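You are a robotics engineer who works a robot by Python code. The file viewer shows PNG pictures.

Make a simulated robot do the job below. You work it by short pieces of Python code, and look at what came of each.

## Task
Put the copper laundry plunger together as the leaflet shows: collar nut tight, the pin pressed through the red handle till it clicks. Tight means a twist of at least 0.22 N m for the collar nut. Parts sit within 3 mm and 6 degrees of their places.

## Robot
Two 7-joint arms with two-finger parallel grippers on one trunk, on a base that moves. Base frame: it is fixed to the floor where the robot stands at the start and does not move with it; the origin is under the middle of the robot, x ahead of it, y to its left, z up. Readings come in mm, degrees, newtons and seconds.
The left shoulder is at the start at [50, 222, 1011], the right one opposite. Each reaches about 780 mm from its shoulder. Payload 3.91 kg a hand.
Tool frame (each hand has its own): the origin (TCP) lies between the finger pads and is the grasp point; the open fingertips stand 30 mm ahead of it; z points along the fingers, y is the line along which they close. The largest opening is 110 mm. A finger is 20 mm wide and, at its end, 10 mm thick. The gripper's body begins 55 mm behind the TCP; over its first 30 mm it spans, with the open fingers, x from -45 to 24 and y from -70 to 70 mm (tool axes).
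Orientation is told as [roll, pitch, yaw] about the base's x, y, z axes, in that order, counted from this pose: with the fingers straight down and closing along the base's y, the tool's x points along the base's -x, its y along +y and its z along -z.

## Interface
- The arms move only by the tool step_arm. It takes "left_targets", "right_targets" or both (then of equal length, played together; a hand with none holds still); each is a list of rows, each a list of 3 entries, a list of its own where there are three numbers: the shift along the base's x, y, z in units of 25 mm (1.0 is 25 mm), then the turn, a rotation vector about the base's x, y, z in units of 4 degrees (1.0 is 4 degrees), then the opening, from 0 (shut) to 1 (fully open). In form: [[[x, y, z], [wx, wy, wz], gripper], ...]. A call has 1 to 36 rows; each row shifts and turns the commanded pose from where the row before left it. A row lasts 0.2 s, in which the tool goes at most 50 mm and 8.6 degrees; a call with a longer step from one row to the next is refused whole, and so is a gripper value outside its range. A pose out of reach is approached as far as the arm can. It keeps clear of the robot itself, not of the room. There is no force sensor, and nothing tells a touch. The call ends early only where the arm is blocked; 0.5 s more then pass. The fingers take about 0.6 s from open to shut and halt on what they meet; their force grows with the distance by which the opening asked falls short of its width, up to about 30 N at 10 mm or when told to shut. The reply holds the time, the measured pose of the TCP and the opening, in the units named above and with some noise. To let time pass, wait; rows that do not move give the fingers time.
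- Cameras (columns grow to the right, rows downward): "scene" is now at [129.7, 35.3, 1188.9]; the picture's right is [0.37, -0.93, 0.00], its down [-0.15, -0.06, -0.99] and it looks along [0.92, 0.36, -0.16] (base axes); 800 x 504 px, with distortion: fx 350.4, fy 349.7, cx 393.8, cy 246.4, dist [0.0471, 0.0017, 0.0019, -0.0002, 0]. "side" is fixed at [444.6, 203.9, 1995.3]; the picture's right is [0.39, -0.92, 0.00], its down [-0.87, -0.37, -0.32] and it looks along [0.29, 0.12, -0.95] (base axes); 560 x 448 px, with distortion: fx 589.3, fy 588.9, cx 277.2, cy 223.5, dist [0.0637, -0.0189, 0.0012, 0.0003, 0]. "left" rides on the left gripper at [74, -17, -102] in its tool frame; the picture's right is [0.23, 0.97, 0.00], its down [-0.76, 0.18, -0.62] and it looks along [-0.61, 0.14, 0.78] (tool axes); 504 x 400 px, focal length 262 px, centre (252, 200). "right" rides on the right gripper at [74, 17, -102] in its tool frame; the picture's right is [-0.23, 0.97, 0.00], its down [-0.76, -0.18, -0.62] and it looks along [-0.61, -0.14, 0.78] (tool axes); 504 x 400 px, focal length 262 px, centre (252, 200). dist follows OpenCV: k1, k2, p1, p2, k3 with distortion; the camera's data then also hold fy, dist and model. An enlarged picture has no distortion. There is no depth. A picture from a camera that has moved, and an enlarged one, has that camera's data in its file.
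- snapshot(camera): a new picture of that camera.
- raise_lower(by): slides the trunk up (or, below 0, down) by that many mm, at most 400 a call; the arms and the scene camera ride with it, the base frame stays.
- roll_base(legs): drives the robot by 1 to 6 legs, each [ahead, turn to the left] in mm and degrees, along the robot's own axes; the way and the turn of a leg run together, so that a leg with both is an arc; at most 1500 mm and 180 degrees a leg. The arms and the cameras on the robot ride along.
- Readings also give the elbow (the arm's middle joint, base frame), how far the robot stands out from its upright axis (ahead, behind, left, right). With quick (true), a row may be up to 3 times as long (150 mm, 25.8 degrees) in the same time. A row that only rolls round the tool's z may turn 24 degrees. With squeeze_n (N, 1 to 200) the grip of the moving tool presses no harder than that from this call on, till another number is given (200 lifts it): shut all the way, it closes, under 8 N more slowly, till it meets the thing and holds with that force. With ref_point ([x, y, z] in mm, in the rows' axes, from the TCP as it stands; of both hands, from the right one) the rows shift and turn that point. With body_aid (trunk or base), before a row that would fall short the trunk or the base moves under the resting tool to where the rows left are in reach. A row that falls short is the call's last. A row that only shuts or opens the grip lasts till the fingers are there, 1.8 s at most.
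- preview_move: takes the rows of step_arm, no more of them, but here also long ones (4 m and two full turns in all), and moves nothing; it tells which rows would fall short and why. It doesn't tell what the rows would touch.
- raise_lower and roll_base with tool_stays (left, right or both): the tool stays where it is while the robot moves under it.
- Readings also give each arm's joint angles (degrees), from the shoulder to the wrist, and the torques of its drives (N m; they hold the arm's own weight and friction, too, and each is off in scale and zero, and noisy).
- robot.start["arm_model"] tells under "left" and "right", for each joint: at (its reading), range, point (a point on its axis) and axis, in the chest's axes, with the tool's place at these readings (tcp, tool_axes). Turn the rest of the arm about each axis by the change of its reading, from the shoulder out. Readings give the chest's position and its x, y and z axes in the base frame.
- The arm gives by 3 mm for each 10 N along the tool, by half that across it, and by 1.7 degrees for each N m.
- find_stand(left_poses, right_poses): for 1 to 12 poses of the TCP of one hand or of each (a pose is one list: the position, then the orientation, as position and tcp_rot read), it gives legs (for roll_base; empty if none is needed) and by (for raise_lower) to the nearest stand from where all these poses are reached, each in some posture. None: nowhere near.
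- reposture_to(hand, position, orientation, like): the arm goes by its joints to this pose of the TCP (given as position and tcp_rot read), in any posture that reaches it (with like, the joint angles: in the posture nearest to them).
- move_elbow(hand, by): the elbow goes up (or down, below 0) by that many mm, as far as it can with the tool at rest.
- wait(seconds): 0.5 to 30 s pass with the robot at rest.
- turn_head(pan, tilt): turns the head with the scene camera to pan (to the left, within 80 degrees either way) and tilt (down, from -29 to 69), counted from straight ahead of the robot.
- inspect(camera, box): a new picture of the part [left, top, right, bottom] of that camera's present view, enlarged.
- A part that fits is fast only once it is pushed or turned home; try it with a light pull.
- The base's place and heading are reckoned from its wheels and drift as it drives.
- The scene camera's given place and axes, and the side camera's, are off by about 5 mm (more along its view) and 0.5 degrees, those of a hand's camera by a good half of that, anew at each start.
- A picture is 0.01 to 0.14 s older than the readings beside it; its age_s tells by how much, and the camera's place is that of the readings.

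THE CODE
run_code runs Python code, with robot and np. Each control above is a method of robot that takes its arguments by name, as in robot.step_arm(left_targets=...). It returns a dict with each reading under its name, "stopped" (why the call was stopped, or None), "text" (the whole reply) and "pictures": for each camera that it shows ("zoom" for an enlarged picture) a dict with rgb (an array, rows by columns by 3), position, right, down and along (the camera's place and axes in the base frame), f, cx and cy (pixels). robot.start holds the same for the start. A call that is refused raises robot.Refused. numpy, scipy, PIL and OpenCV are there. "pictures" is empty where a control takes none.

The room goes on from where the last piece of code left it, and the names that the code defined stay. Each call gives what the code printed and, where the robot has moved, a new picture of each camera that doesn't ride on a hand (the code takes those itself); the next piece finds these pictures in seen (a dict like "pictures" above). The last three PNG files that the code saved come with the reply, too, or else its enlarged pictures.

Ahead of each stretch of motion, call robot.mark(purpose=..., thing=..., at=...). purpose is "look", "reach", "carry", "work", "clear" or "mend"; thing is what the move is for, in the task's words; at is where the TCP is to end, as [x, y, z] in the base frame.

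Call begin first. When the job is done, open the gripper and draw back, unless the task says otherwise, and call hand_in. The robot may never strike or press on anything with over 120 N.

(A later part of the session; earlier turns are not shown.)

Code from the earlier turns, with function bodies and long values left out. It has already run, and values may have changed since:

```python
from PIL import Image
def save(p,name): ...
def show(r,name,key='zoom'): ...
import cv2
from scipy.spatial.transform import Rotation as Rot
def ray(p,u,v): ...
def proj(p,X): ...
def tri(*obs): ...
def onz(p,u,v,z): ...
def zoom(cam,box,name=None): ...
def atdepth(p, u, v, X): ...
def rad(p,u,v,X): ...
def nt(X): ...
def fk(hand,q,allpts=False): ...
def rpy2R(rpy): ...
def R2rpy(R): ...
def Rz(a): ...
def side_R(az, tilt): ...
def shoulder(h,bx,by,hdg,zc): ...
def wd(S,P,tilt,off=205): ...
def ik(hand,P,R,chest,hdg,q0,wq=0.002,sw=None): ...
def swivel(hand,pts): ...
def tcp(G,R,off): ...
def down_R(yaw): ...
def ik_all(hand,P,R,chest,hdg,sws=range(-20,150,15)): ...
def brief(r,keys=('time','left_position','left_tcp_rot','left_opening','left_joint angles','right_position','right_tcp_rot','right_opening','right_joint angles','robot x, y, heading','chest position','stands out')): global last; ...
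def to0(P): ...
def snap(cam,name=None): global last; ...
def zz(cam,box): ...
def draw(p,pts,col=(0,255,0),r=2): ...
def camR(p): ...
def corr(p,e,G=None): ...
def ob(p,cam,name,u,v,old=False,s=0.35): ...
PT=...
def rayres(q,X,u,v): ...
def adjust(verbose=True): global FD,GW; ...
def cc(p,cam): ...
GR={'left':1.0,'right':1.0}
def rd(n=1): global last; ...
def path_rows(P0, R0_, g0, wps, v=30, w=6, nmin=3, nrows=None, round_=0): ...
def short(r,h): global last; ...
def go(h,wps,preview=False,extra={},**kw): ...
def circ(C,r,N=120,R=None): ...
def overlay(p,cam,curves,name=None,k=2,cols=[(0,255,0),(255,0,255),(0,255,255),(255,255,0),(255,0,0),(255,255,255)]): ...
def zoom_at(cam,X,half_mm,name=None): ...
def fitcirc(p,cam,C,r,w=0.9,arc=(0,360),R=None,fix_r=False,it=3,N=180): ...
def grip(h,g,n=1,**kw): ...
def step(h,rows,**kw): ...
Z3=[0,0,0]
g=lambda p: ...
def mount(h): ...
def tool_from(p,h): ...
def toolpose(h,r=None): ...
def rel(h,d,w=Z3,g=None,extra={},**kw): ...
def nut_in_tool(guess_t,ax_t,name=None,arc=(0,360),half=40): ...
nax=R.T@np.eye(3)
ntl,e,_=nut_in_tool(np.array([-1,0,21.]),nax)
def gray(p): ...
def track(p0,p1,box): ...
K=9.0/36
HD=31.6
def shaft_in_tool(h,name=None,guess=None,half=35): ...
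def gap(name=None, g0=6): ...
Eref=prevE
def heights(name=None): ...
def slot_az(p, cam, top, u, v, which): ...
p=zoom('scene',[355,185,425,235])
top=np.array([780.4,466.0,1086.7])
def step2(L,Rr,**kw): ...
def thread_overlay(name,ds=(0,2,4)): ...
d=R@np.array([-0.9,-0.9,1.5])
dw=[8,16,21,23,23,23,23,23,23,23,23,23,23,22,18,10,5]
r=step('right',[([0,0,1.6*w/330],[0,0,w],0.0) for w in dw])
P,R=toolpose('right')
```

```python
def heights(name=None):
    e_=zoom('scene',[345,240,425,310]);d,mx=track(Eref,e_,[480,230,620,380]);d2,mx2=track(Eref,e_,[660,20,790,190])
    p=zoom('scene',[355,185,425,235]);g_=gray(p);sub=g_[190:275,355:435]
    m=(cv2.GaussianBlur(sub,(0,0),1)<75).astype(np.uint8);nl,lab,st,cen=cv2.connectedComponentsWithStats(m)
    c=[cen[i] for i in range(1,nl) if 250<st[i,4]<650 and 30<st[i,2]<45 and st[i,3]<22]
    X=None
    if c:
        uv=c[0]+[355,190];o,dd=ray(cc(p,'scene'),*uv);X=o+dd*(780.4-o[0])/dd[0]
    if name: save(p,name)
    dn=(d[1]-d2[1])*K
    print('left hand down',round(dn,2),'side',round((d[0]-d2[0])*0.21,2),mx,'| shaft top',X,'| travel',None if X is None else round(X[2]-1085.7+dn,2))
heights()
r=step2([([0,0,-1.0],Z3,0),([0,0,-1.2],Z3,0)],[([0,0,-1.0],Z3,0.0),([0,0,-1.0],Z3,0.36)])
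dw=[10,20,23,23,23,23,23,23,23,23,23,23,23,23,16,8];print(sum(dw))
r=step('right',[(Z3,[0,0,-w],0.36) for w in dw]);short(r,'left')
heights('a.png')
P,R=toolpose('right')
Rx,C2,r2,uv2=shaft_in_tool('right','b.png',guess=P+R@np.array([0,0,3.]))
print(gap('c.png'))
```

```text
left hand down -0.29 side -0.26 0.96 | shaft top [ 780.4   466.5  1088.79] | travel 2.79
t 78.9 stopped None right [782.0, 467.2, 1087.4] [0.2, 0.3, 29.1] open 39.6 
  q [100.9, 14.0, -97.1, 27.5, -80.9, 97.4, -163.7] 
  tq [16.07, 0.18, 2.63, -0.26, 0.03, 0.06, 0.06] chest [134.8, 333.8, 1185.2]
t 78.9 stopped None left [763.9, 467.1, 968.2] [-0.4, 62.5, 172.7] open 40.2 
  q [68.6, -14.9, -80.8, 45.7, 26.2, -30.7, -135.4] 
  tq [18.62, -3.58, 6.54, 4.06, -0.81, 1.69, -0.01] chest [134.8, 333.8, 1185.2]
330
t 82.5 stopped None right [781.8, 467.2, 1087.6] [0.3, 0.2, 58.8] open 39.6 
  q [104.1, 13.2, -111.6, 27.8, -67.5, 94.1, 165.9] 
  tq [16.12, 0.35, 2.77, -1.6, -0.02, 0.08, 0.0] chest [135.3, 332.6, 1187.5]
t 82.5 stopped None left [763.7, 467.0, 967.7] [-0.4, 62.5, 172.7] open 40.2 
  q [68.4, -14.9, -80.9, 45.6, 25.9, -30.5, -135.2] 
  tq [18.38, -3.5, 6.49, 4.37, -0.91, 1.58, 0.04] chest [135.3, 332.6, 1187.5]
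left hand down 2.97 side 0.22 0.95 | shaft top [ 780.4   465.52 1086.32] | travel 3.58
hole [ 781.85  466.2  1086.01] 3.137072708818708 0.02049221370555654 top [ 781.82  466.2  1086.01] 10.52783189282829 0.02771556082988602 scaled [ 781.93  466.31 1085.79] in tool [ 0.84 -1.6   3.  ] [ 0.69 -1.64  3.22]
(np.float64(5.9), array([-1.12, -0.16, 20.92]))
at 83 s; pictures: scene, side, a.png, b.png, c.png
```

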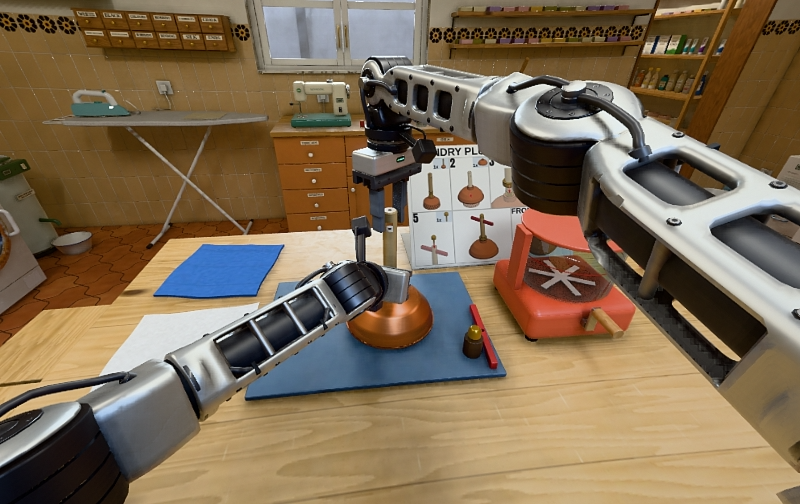

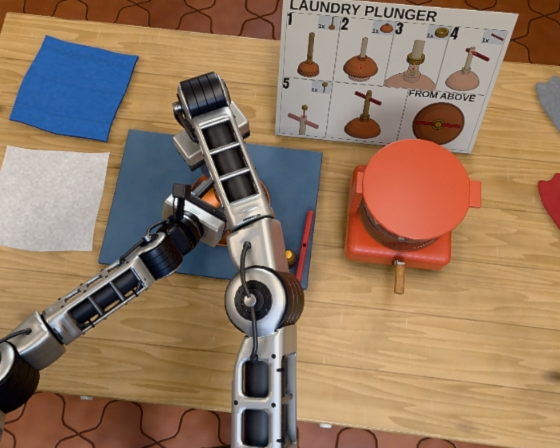

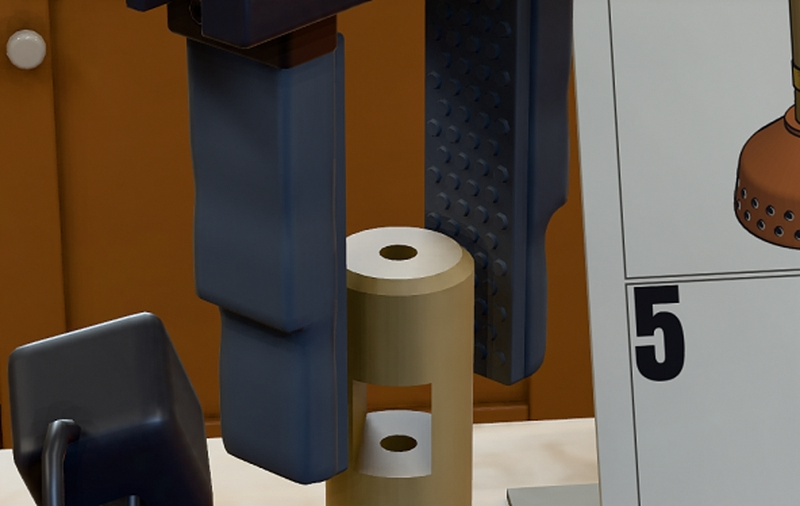

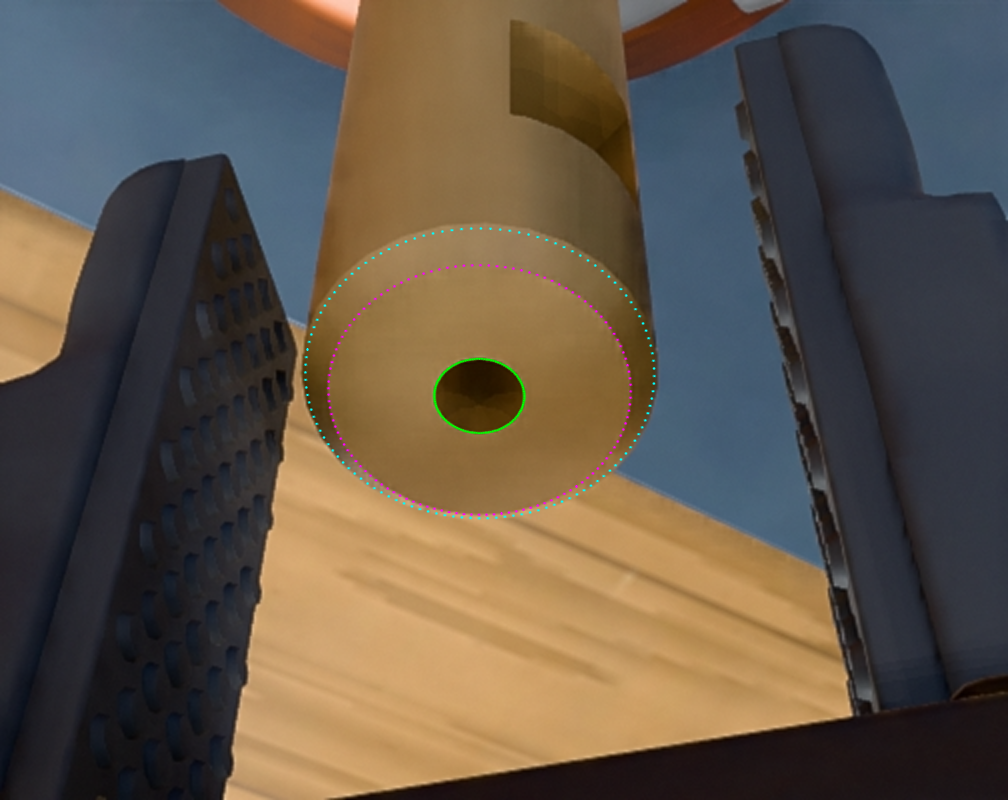

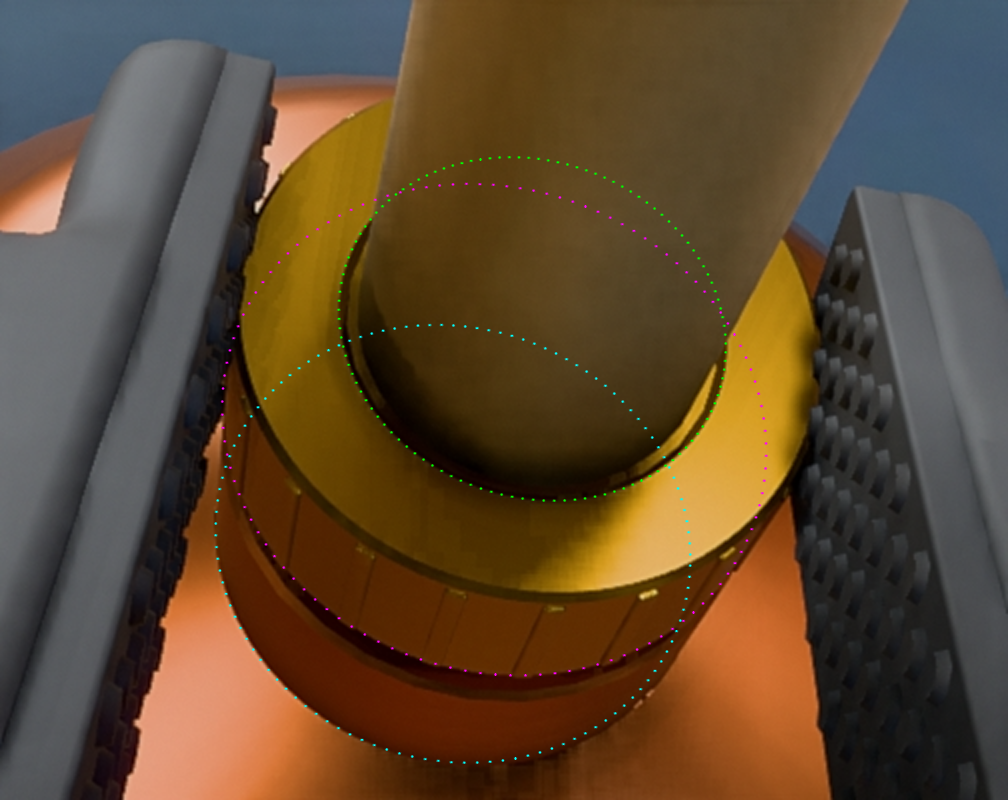

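```python
P,R=toolpose('right');d=R@np.array([0.5,-1.3,0])
r=step('right',[(d,Z3,0.3),(Z3,Z3,0.0)])
dw=[8,16,21,23,23,23,23,23,23,23,23,23,23,22,18,10,5]
r=step('right',[([0,0,2.0*w/330],[0,0,w],0.0) for w in dw]);short(r,'left')
heights('a.png')
P,R=toolpose('right')
Rx,C2,r2,uv2=shaft_in_tool('right','b.png',guess=P+R@np.array([0,0,3.]))
print(gap('c.png'))
```

```text
t 83.2 stopped None right [782.7, 467.5, 1088.0] [0.3, 0.1, 58.8] open 24.6 
  q [103.9, 13.2, -111.5, 27.3, -67.4, 94.2, 165.3] 
  tq [15.22, -0.06, 2.14, -1.97, -0.28, 0.04, 0.0] chest [135.1, 332.6, 1187.5]
t 87.1 stopped None right [781.4, 465.3, 1089.7] [0.0, 0.0, 29.0] open 24.6 
  q [101.0, 14.7, -97.2, 28.8, -81.1, 97.2, -163.2] 
  tq [15.5, 0.05, 2.3, -0.8, -0.21, -0.04, 0.0] chest [135.2, 332.6, 1187.5]
t 87.1 stopped None left [763.8, 465.9, 967.9] [-0.8, 62.9, 172.4] open 39.9 
  q [68.3, -15.0, -80.9, 45.6, 25.2, -30.4, -134.9] 
  tq [18.96, -3.46, 7.05, 4.32, -0.8, 1.74, 0.1] chest [135.2, 332.6, 1187.5]
left hand down 3.42 side 0.37 0.94 | shaft top [ 780.4   465.41 1087.73] | travel 5.45
hole [ 782.27  465.44 1088.03] 3.1487566130391222 0.019910184765367545 top [ 782.27  465.45 1088.03] 10.57400691176821 0.021897262196032073 scaled [ 782.1   465.41 1088.28] in tool [ 0.47 -0.38  3.  ] [ 0.64 -0.34  2.76]
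(np.float64(4.15), array([-1.13, -0.18, 20.91]))
at 87 s; pictures: scene, side, a.png, b.png, c.png
```

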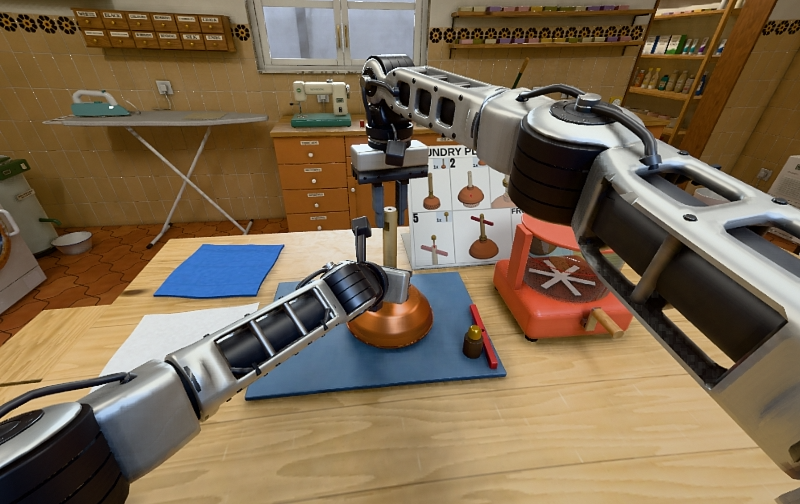

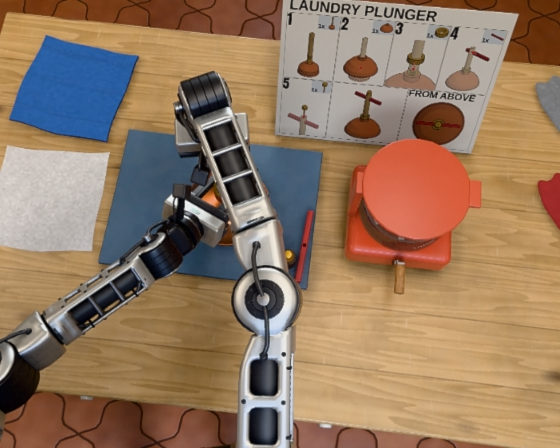

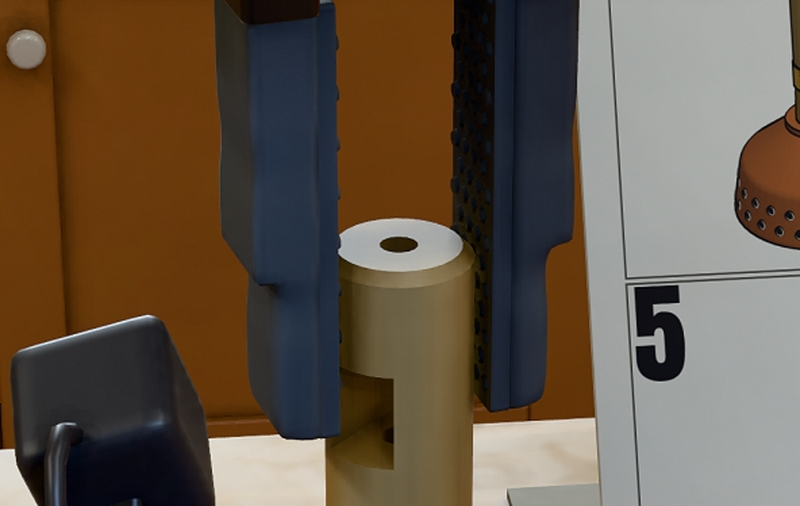

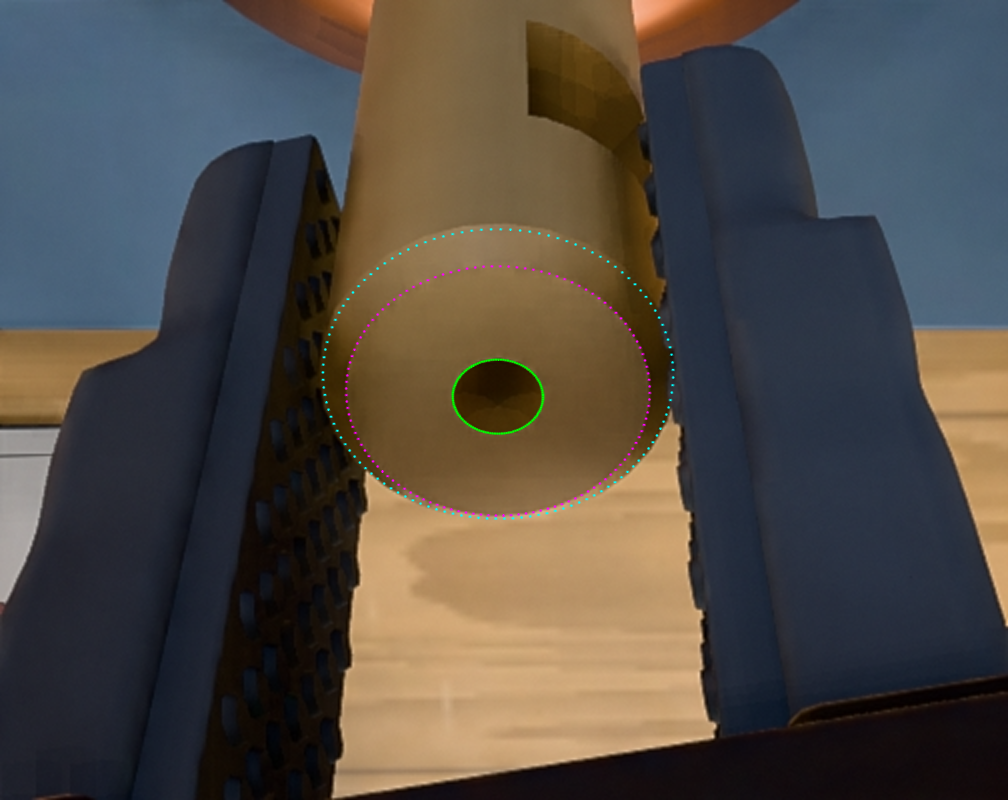

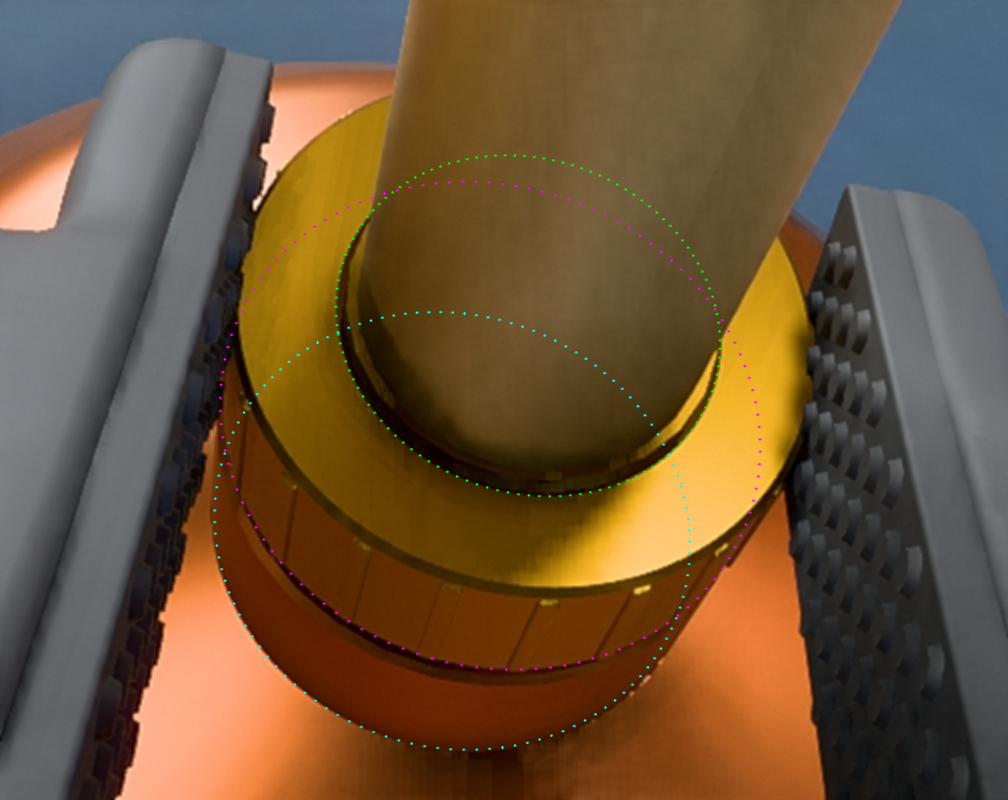

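```python
r=step2([([0,0,-0.4],Z3,0),([0,0,-0.4],Z3,0)],[([0,0,-0.4],Z3,0.0),([0,0,-0.4],Z3,0.36)])
dw=[10,20,23,23,23,23,23,23,23,23,23,23,23,23,16,8]
r=step('right',[(Z3,[0,0,-w],0.36) for w in dw]);short(r,'left')
heights('a.png')
P,R=toolpose('right')
Rx,C2,r2,uv2=shaft_in_tool('right','b.png',guess=P+R@np.array([0,0,3.]))
print(gap('c.png'))
```

```text
t 87.9 stopped None right [783.1, 465.1, 1089.5] [0.0, 0.1, 29.0] open 39.8 
  q [100.9, 14.6, -97.2, 28.3, -81.1, 97.2, -163.6] 
  tq [15.44, 0.23, 2.82, -0.11, -0.02, -0.04, 0.02] chest [135.2, 332.6, 1187.5]
t 87.9 stopped None left [764.9, 466.5, 967.0] [-0.3, 62.6, 172.6] open 39.9 
  q [68.3, -15.1, -80.9, 45.2, 25.8, -30.3, -135.2] 
  tq [18.46, -3.59, 6.41, 4.22, -0.83, 1.75, 0.0] chest [135.2, 332.6, 1187.5]
t 91.5 stopped None right [783.1, 466.1, 1088.3] [-0.1, 0.1, 59.0] open 39.8 
  q [104.1, 12.9, -110.5, 26.5, -68.7, 94.9, 164.8] 
  tq [15.49, -0.79, 2.26, -1.64, 0.0, 0.1, -0.02] chest [135.0, 332.9, 1182.9]
t 91.5 stopped None left [765.4, 466.7, 967.5] [-0.3, 62.6, 172.5] open 39.9 
  q [68.8, -14.9, -80.8, 45.7, 26.5, -30.8, -135.5] 
  tq [18.82, -3.85, 6.6, 4.02, -0.84, 1.69, 0.0] chest [135.0, 332.9, 1182.9]
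left hand down 1.55 side 0.14 0.95 | shaft top [ 780.4   465.95 1087.76] | travel 3.61
hole [ 782.91  466.88 1085.98] 3.1696028670339946 0.019160324693159314 top [ 782.89  466.87 1085.98] 10.645013506106881 0.030857279121086323 scaled [ 782.43  466.38 1086.93] in tool [-1.03  0.98  3.  ] [-0.37  1.12  2.05]
(np.float64(4.0), array([-1.15, -0.2 , 20.87]))
at 91 s; pictures: scene, side, a.png, b.png, c.png
```

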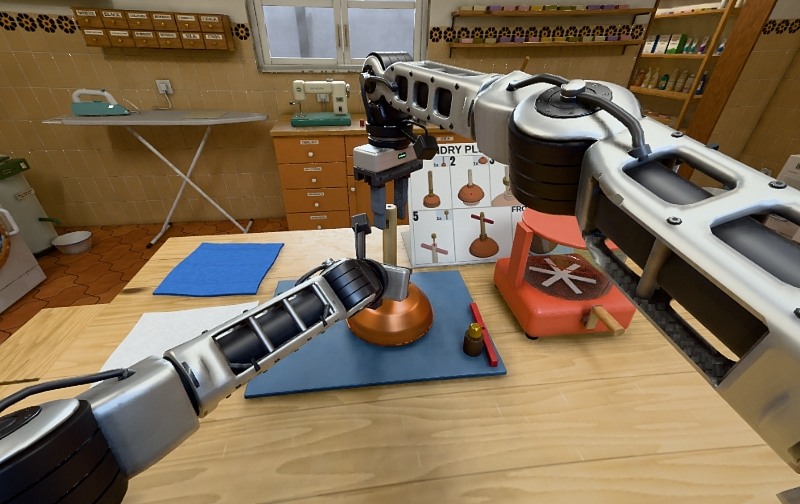

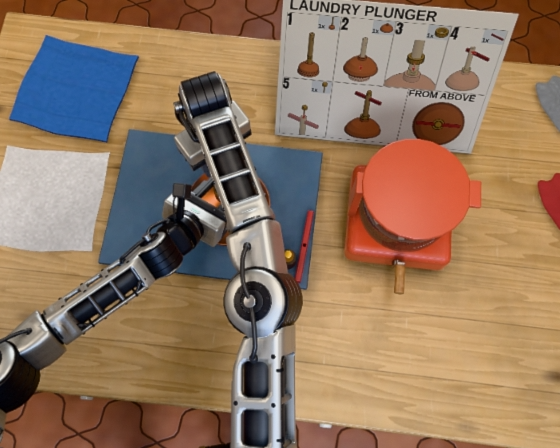

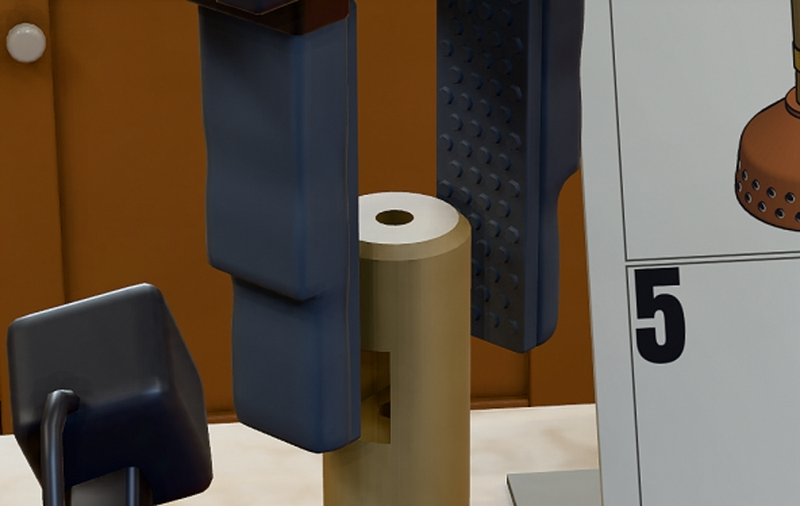

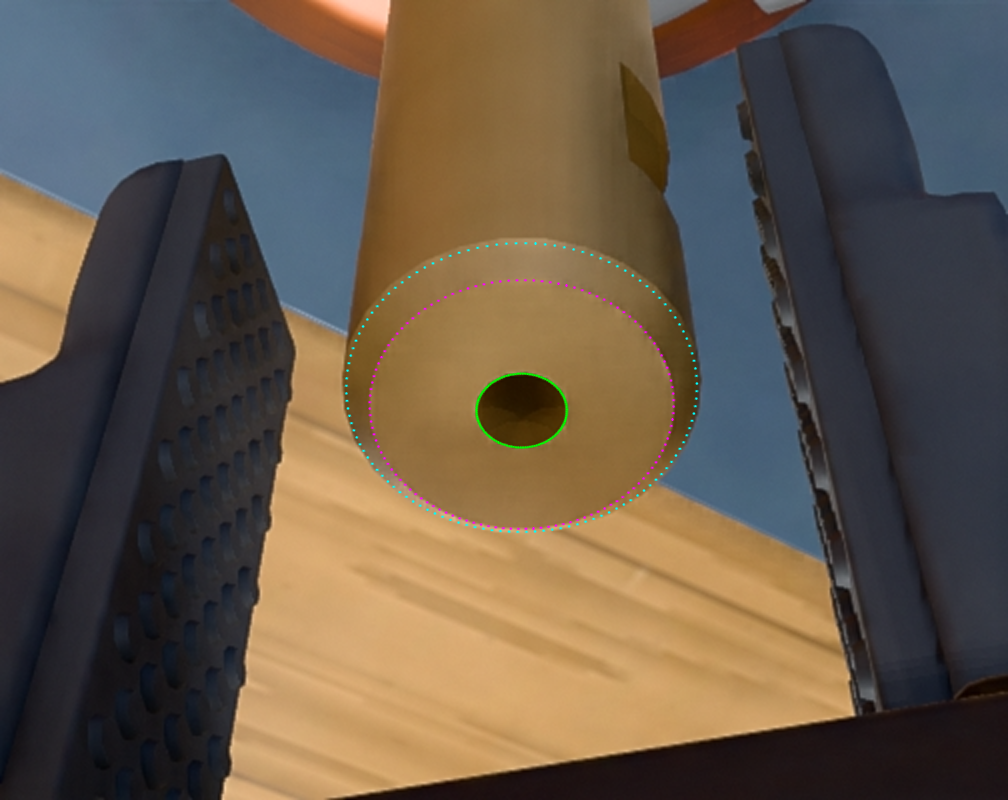

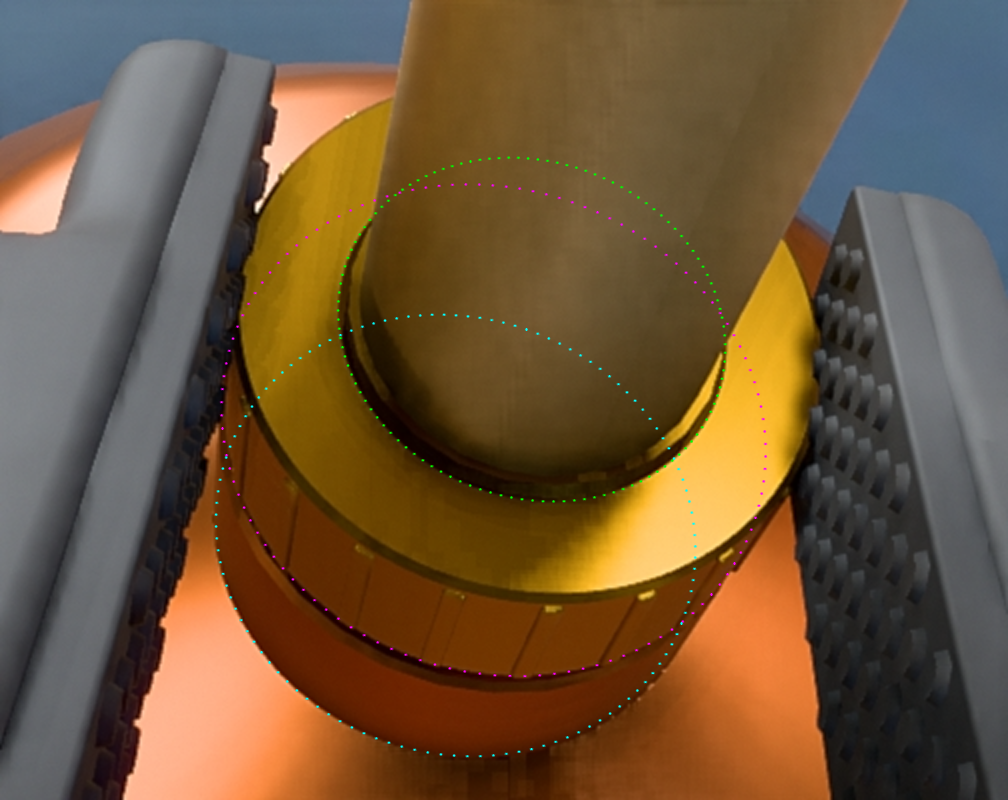

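```python
P,R=toolpose('right');d=R@np.array([-0.4,1.0,0])
r=step('right',[(d,Z3,0.3),(Z3,Z3,0.0)])
Rref=zoom('right',[210,110,310,190],'a.png')
turned=0
def turn(dw):
    global turned
    r=robot.step_arm(right_targets=[[[0,0,2.0*w/360/25],[0,0,w/4],0.0] for w in dw]);turned+=sum(dw)
    globals()['last']=r
    print('turned',turned,'stopped',r['stopped'],'yaw',r['right_tcp_rot'],'j7',r['right_joint angles'][6],'tq',r['right_joint torques'][4:],'| left',r['left_tcp_rot'],r['left_joint torques'],r['right_opening'],r['left_opening'])
    return r['right_joint torques'][6]
tq=turn([8,16,22,22,18,10,4])
while tq>-0.12 and turned<300: tq=turn([6,10,10,4])
Rx=zoom('right',[210,110,310,190],'b.png');print(gap('c.png'))
```

```text
t 92.1 stopped None right [783.1, 467.0, 1089.0] [0.0, 0.2, 59.0] open 24.5 
  q [104.1, 12.6, -110.4, 26.1, -68.7, 95.0, 164.7] 
  tq [15.64, -0.75, 2.43, -1.37, 0.03, 0.04, 0.0] chest [134.9, 333.0, 1182.9]
turned 100 stopped None yaw [0.3, 0.0, 158.9] j7 65.1 tq [-0.11, -0.5, 0.05] | left [-0.1, 62.6, 173.0] [18.38, -4.65, 6.65, 5.1, -0.81, 2.01, -0.09] 24.6 39.9
turned 130 stopped None yaw [0.2, 0.1, -170.8] j7 35.9 tq [-0.03, -0.04, 0.02] | left [0.1, 62.7, 173.1] [18.24, -4.1, 6.13, 4.11, -0.64, 1.62, -0.18] 24.6 39.9
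turned 160 stopped None yaw [0.0, -0.1, -141.4] j7 5.4 tq [-0.19, 0.01, -0.26] | left [-0.2, 62.4, 173.3] [18.06, -4.19, 5.92, 3.72, -0.75, 1.47, -0.17] 24.0 39.9
(np.float64(-0.4), array([-1.12, -0.2 , 20.93]))
at 96 s; pictures: scene, side, a.png, b.png, c.png
```

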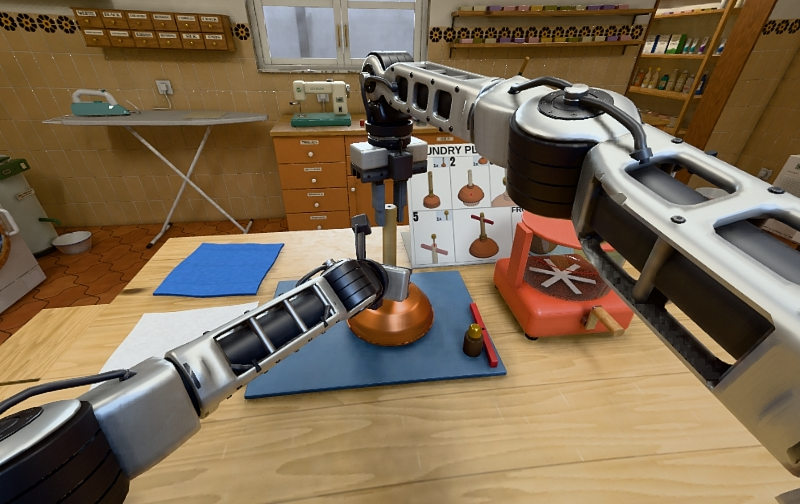

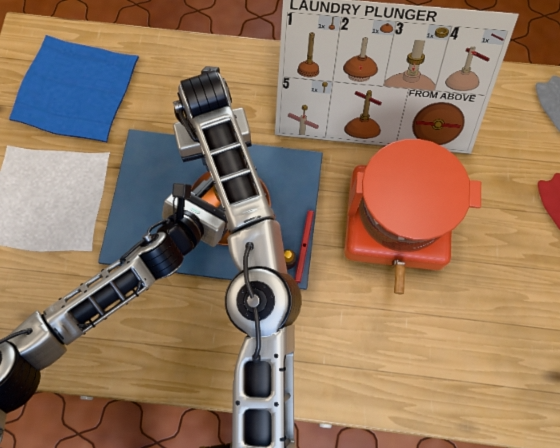

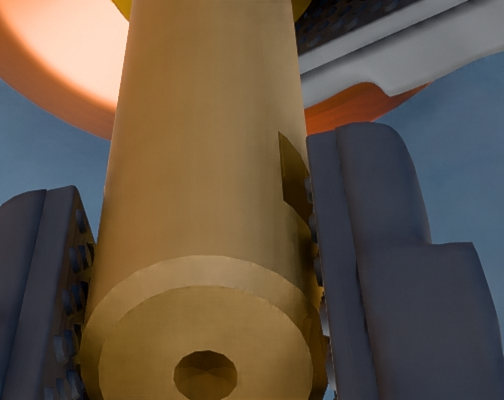

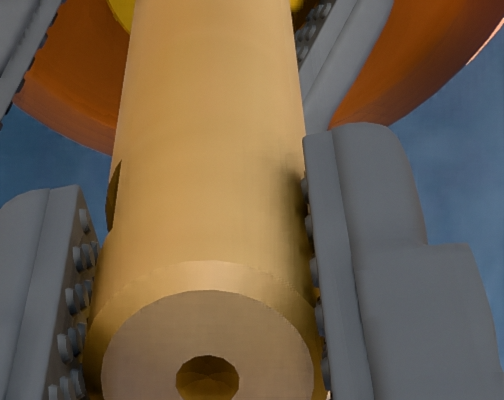

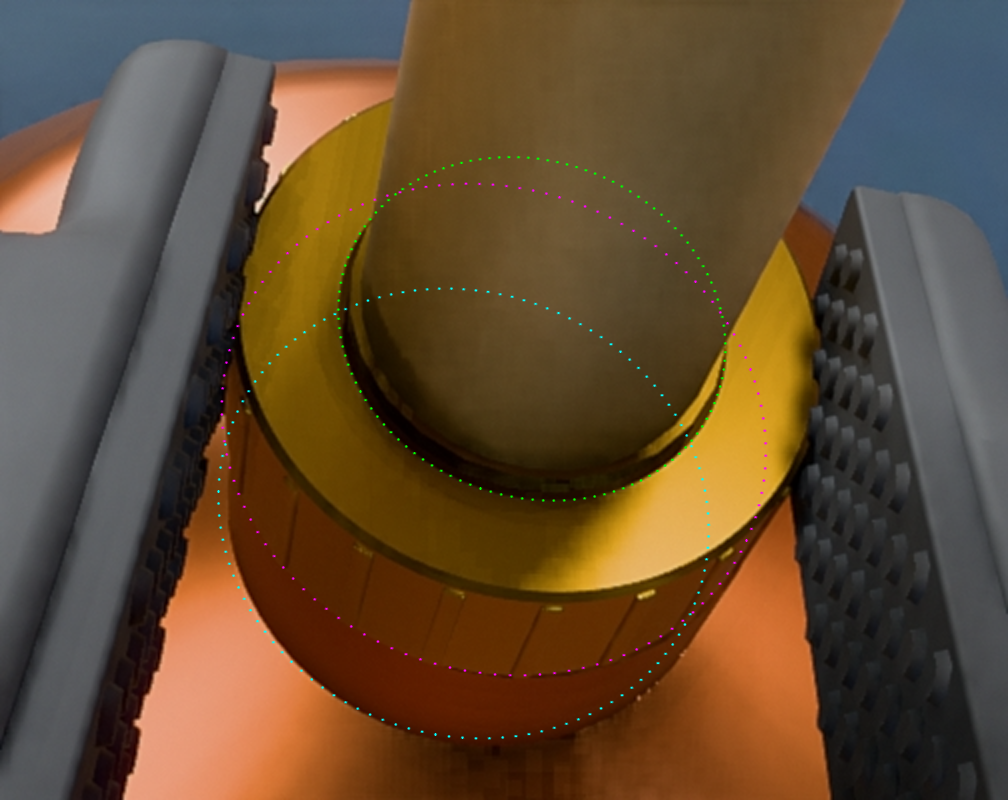

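```python
def slot_from_scene(name=None):
    p=zoom('scene',[355,185,425,235],name);return p
heights()
robot.mark(purpose='work',thing='collar nut',at=[765,469,963])
r=step2([([0,0,-1.7],Z3,0),([0,0,-1.8],Z3,0),([0,0,-1.5],Z3,0)],[([0,0,-1.0],Z3,0),([0,0,-1.2],Z3,0),([0,0,-0.8],Z3,0)])
heights()
P,R=toolpose('left');Lref=zoom('left',[190,105,320,210]);Rref=zoom('right',[210,110,310,190])
r=step('left',[(Z3,[0,0,-w],0) for w in (1,2,2,2,1)],ref_point=(R@ntl).tolist());short(r,'right')
Lnew=zoom('left',[190,105,320,210]);Rnew=zoom('right',[210,110,310,190])
Image.fromarray(np.hstack([Lref['rgb'],Lnew['rgb']]).astype(np.uint8)).save('a.png')
Image.fromarray(np.hstack([Rref['rgb'],Rnew['rgb']]).astype(np.uint8)).save('b.png')
heights('c.png')
```

```text
left hand down 1.22 side 0.36 0.95 | shaft top [ 780.4   466.25 1089.14] | travel 4.65
t 97.1 stopped None right [781.3, 466.6, 1087.3] [0.1, 0.1, -141.4] open 24.0 
  q [102.9, 13.6, -105.6, 27.5, -73.3, 95.4, 6.1] 
  tq [15.98, -0.22, 2.83, -0.73, 0.08, -0.4, -0.14] chest [134.7, 332.9, 1184.6]
t 97.1 stopped None left [763.6, 466.5, 965.1] [-0.2, 62.8, 173.3] open 39.9 
  q [68.3, -15.2, -80.7, 45.2, 25.3, -30.5, -134.6] 
  tq [15.22, -4.87, 4.81, 3.88, -0.57, 1.43, -0.13] chest [134.7, 332.9, 1184.6]
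left hand down 3.89 side 0.37 0.94 | shaft top [ 780.4   466.27 1086.57] | travel 4.76
t 98.4 stopped None left [763.7, 469.2, 964.0] [-0.8, 62.9, 165.0] open 39.9 
  q [70.9, -13.0, -84.7, 44.0, 43.0, -23.1, -149.8] 
  tq [16.07, -3.5, 4.78, 2.9, -0.22, 1.52, -0.22] chest [134.6, 333.0, 1184.5]
t 98.4 stopped None right [781.1, 466.9, 1087.0] [0.0, 0.0, -141.9] open 23.9 
  q [102.9, 13.4, -105.6, 27.1, -73.2, 95.5, 6.5] 
  tq [15.92, -0.66, 2.75, -0.51, 0.1, -0.15, -0.41] chest [134.6, 333.0, 1184.5]
left hand down 6.88 side -12.39 0.53 | shaft top [ 780.4   466.49 1086.07] | travel 7.25
at 98 s; pictures: scene, side, a.png, b.png, c.png
```

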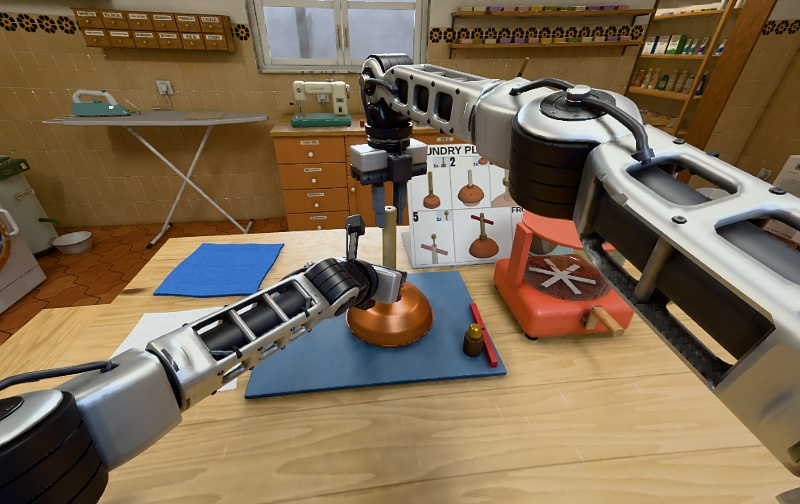

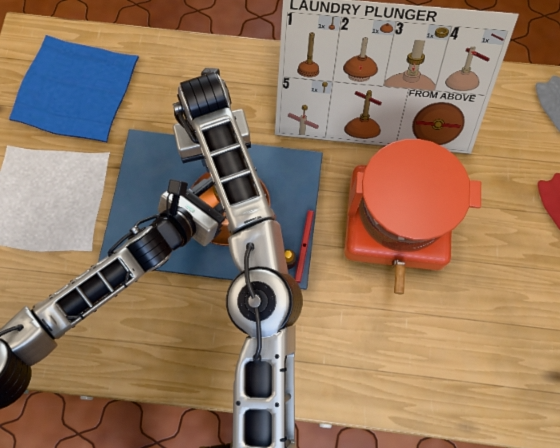

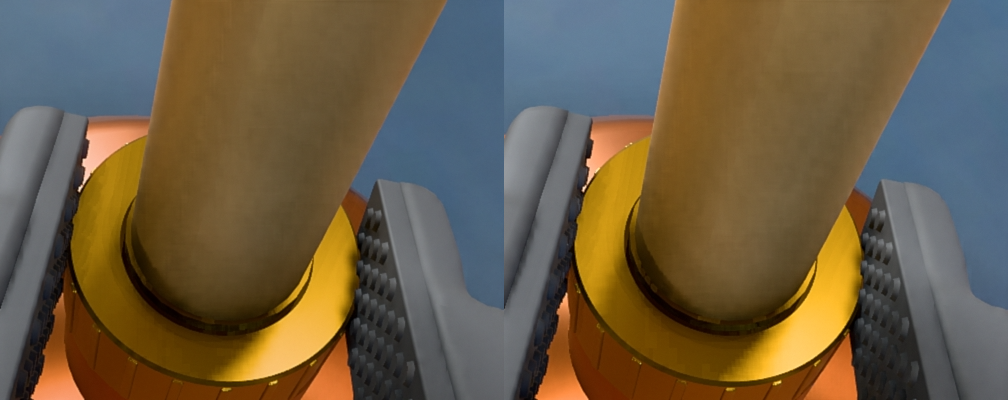

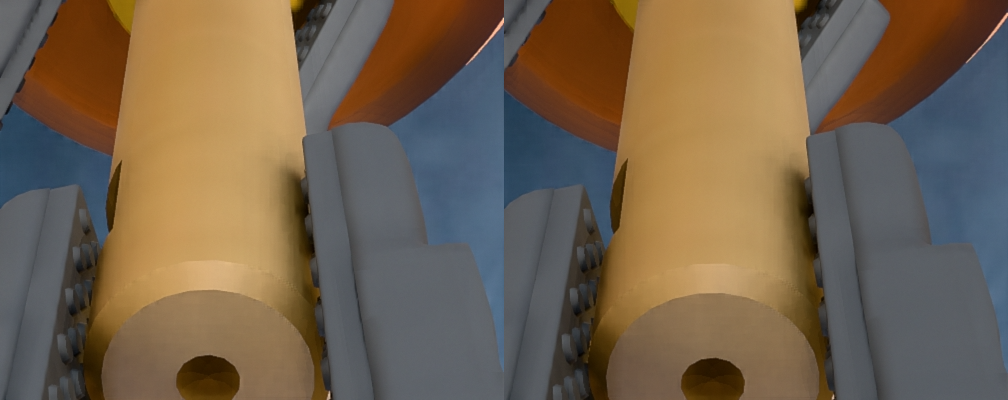

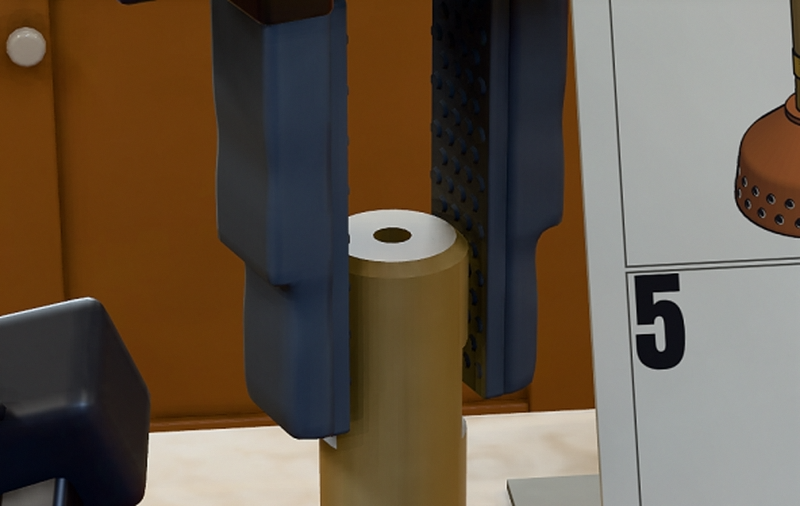

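```python
robot.mark(purpose='work',thing='plunger (slot turned toward the right arm)',at=[781,466,1087])
L=[(Z3,Z3,0.5)]+[(Z3,Z3,0.5)]*5
Rr=[(Z3,Z3,0),([0,0,1.0],[0,0,-4],0),([0,0,0.3],[0,0,-8],0),([0,0,0],[0,0,-8],0),([0,0,-0.3],[0,0,-6],0),([0,0,-1.0],[0,0,-2],0)]
r=step2(L,Rr)
p=zoom('scene',[355,185,425,235],'a.png')
Lx=zoom('left',[160,90,340,235],'b.png')
Sh=zoom_at('side',PT['hole'],75,'c.png')
```

```text
t 100.8 stopped None right [780.9, 466.6, 1086.9] [0.0, 0.2, -169.0] open 23.9 
  q [103.1, 13.9, -106.1, 28.1, -72.8, 95.1, 34.0] 
  tq [14.16, -0.73, 2.68, -1.18, 0.13, 0.16, -0.07] chest [134.6, 333.0, 1184.6]
t 100.8 stopped None left [763.9, 467.8, 964.7] [0.2, 63.0, 165.0] open 55.0 
  q [71.0, -12.9, -85.3, 43.8, 45.9, -21.9, -152.1] 
  tq [14.58, -2.63, 4.75, 1.76, -0.29, 0.87, 0.04] chest [134.6, 333.0, 1184.6]
at 101 s; pictures: scene, side, a.png, b.png, c.png
```

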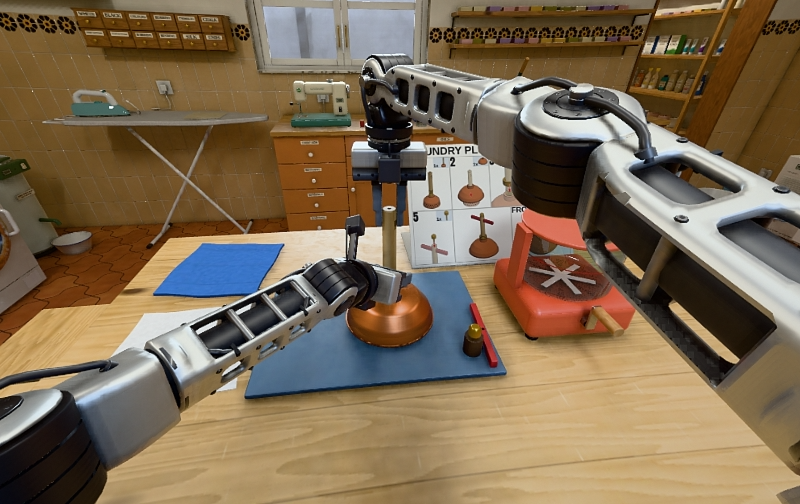

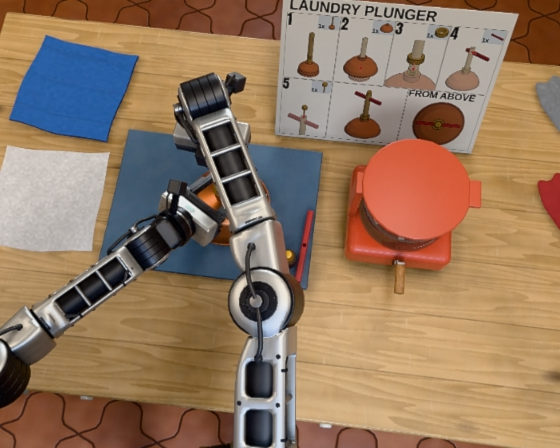

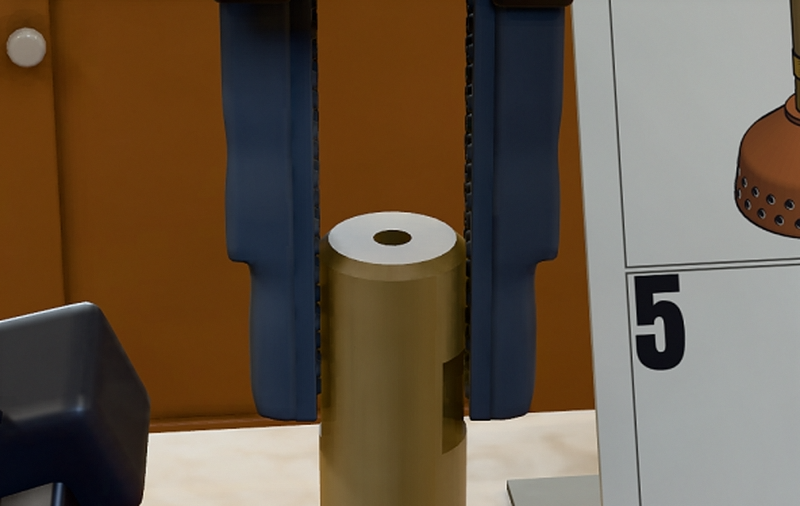

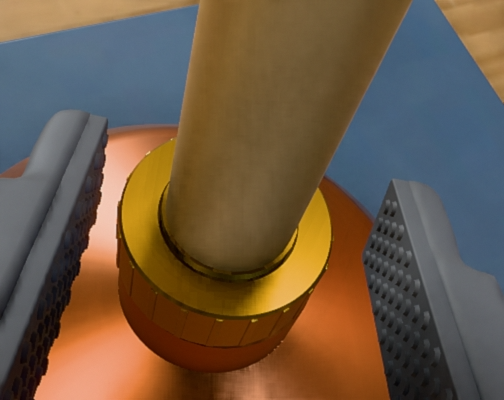

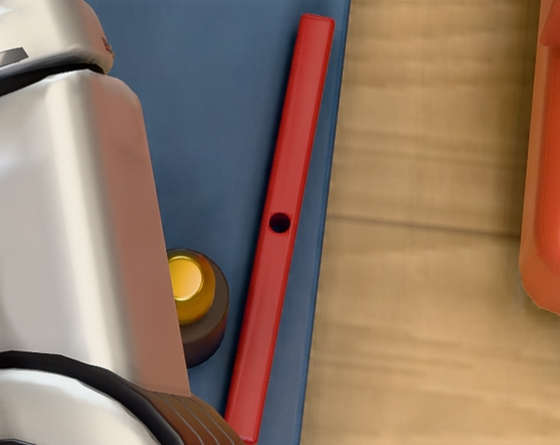

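```python
hA=np.degrees(np.arctan2(*(PT['hfar']-PT['hnear'])[[1,0]]));hd=np.array([np.cos(np.radians(hA)),np.sin(np.radians(hA)),0]);hn=np.array([-hd[1],hd[0],0]);print(hA)
TILT=42
Rh=side_R(hA,TILT);matz=PT['hole'][2]-15.3
tipc=np.array([*(PT['hole']+hd*-61.5)[:2],matz+9.5])
gh=tipc-Rh[:,2]*30
preh=gh-Rh[:,2]*22+[0,0,22]
P,R=toolpose('right')
wpsR=[(P+[0,-1,40],R,0.34),(np.array([725,350,1125.]),side_R(hA,72),0.3),(np.array([660,272,985.]),side_R(hA,48),0.24),(preh,Rh,0.24)]
Ri=side_R(83.5,TILT);u_=np.array([np.cos(np.radians(83.5)),np.sin(np.radians(83.5)),0])
ins=np.array([780.4,466.2,1085.7-26.5+1.9])-u_*61.5-Ri[:,2]*30
rows=path_rows(P,R,0.3,wpsR+[(gh,Rh,0.24)],round_=1);print(len(rows),robot.preview_move(right_targets=rows)['text'])
def longrows(P,R,wps):
    out=[]
    for Q,S,g in wps:
        out.append([((Q-P)/25).tolist(),(np.degrees(Rot.from_matrix(S@R.T).as_rotvec())/4).tolist(),g]);P,R=Q,S
    return out
print(robot.preview_move(right_targets=longrows(P,R,wpsR+[(gh,Rh,0.2),(gh+[0,0,70],Rh,0.2),(ins-u_*110,Ri,0.2),(ins,Ri,0.2)]))['text'])
chest=np.array([134.6,333,1184.6])
for sw in (70,90,105):
    print(sw,np.round(ik('right',gh,Rh,chest,HD,[60,70,-90,120,-146,60,80],sw=sw)[0]),np.round(ik('right',ins-u_*110,Ri,chest,HD,[90,57,-90,87,-80,60,-20],sw=sw)[0]),np.round(ik('right',ins,Ri,chest,HD,[90,57,-90,87,-80,60,-20],sw=sw)[0]))
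n2,e,_=nut_in_tool(ntl,nax,arc=(100,260));print('nut in left tool',n2,e)
```

```text
12.551179280666224
17 right hand would fall short: row 15, 16 (row 15: joint 5 at its end (1 is at the shoulder); short by 16.0 mm and 1.0 degrees; another posture of the arm reaches the last pose; with body_aid the robot looks for a place from which the rows are in reach)
right hand would fall short: row 4, 5 (row 4: joint 5 at its end (1 is at the shoulder); short by 7.0 mm and 1.0 degrees; another posture of the arm reaches the last pose; with body_aid the robot looks for a place from which the rows are in reach)
70 [  47.   73.  -79.  123. -164.   65.   90.] [ 49.  73. -33.  87. -69.  71. -46.] [ 69.  59. -54.  82. -76.  65. -36.]
90 [  73.   72. -107.  123. -164.   64.   98.] [101.  79. -99.  87. -51.  59. -53.] [ 95.  63. -92.  82. -58.  53. -42.]
105 [  88.   70. -125.  123. -164.   63.  105.] [ 138.   73. -146.   87.  -35.   52.  -63.] [ 114.   60. -121.   82.  -41.   46.  -51.]
nut in left tool [-1.38 -2.53 21.1 ] 0.020984225252753674
at 101 s; pictures: scene, side, 352_zoom.png
```

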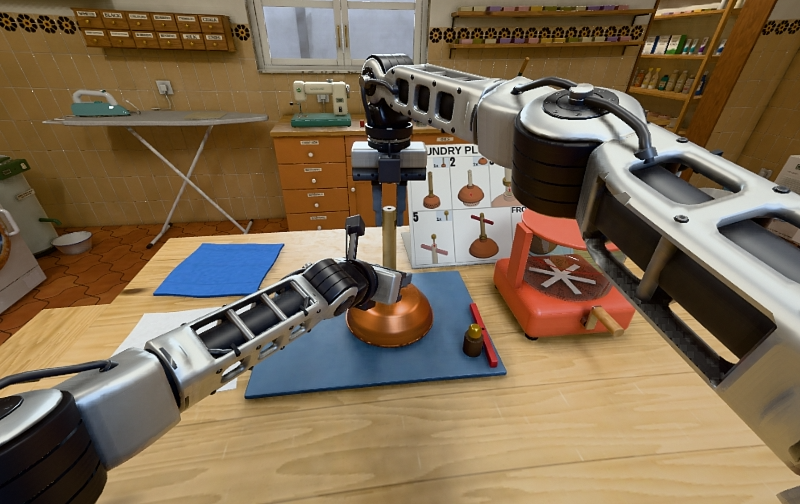

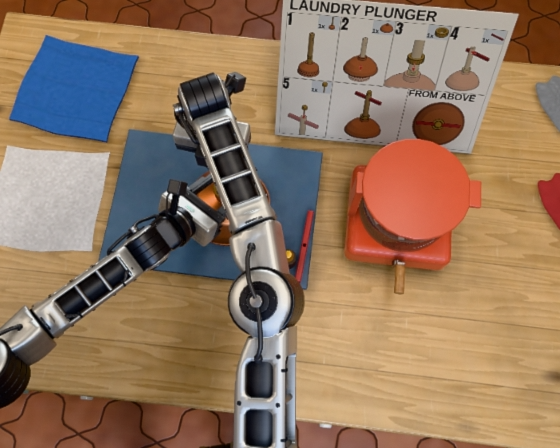

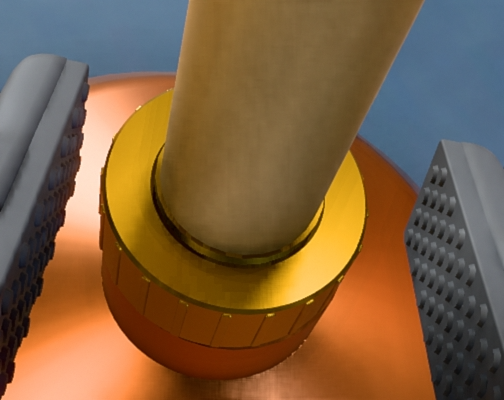

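```python
for TILT in (52,55,58):
    Rh=side_R(hA,TILT)
    tipc=np.array([*(PT['hole']+hd*-62.5)[:2],matz+8.2]);gh=tipc-Rh[:,2]*30
    preh=gh-Rh[:,2]*20+[0,0,22]
    wpsR=[(P+[0,-1,40],R,0.34),(np.array([725,350,1125.]),side_R(hA,76),0.3),(np.array([675,275,985.]),side_R(hA,60),0.24),(preh,Rh,0.24)]
    Ri=side_R(83.5,TILT);ins=np.array([780.4,466.2,1085.7-26.5+0.6])-u_*62.5-Ri[:,2]*30
    rows=path_rows(P,R,0.3,wpsR+[(gh,Rh,0.24)],round_=1);print(TILT,len(rows),robot.preview_move(right_targets=rows)['text'])
    print(robot.preview_move(right_targets=longrows(P,R,wpsR+[(gh,Rh,0.2),(gh+[0,0,70],Rh,0.2),(ins-u_*110,Ri,0.2),(ins,Ri,0.2)]))['text'])
    print(np.round(ik('right',gh,Rh,chest,HD,[60,70,-90,120,-146,60,80],sw=100)[0]))
```

```text
52 17 every row is in reach
every row is in reach
[  68.   73.  -98.  121. -153.   62.   89.]
55 17 every row is in reach
every row is in reach
[  71.   73.  -99.  120. -147.   62.   86.]
58 17 every row is in reach
every row is in reach
[  73.   72. -100.  119. -142.   62.   83.]
at 101 s; pictures: scene, side
```

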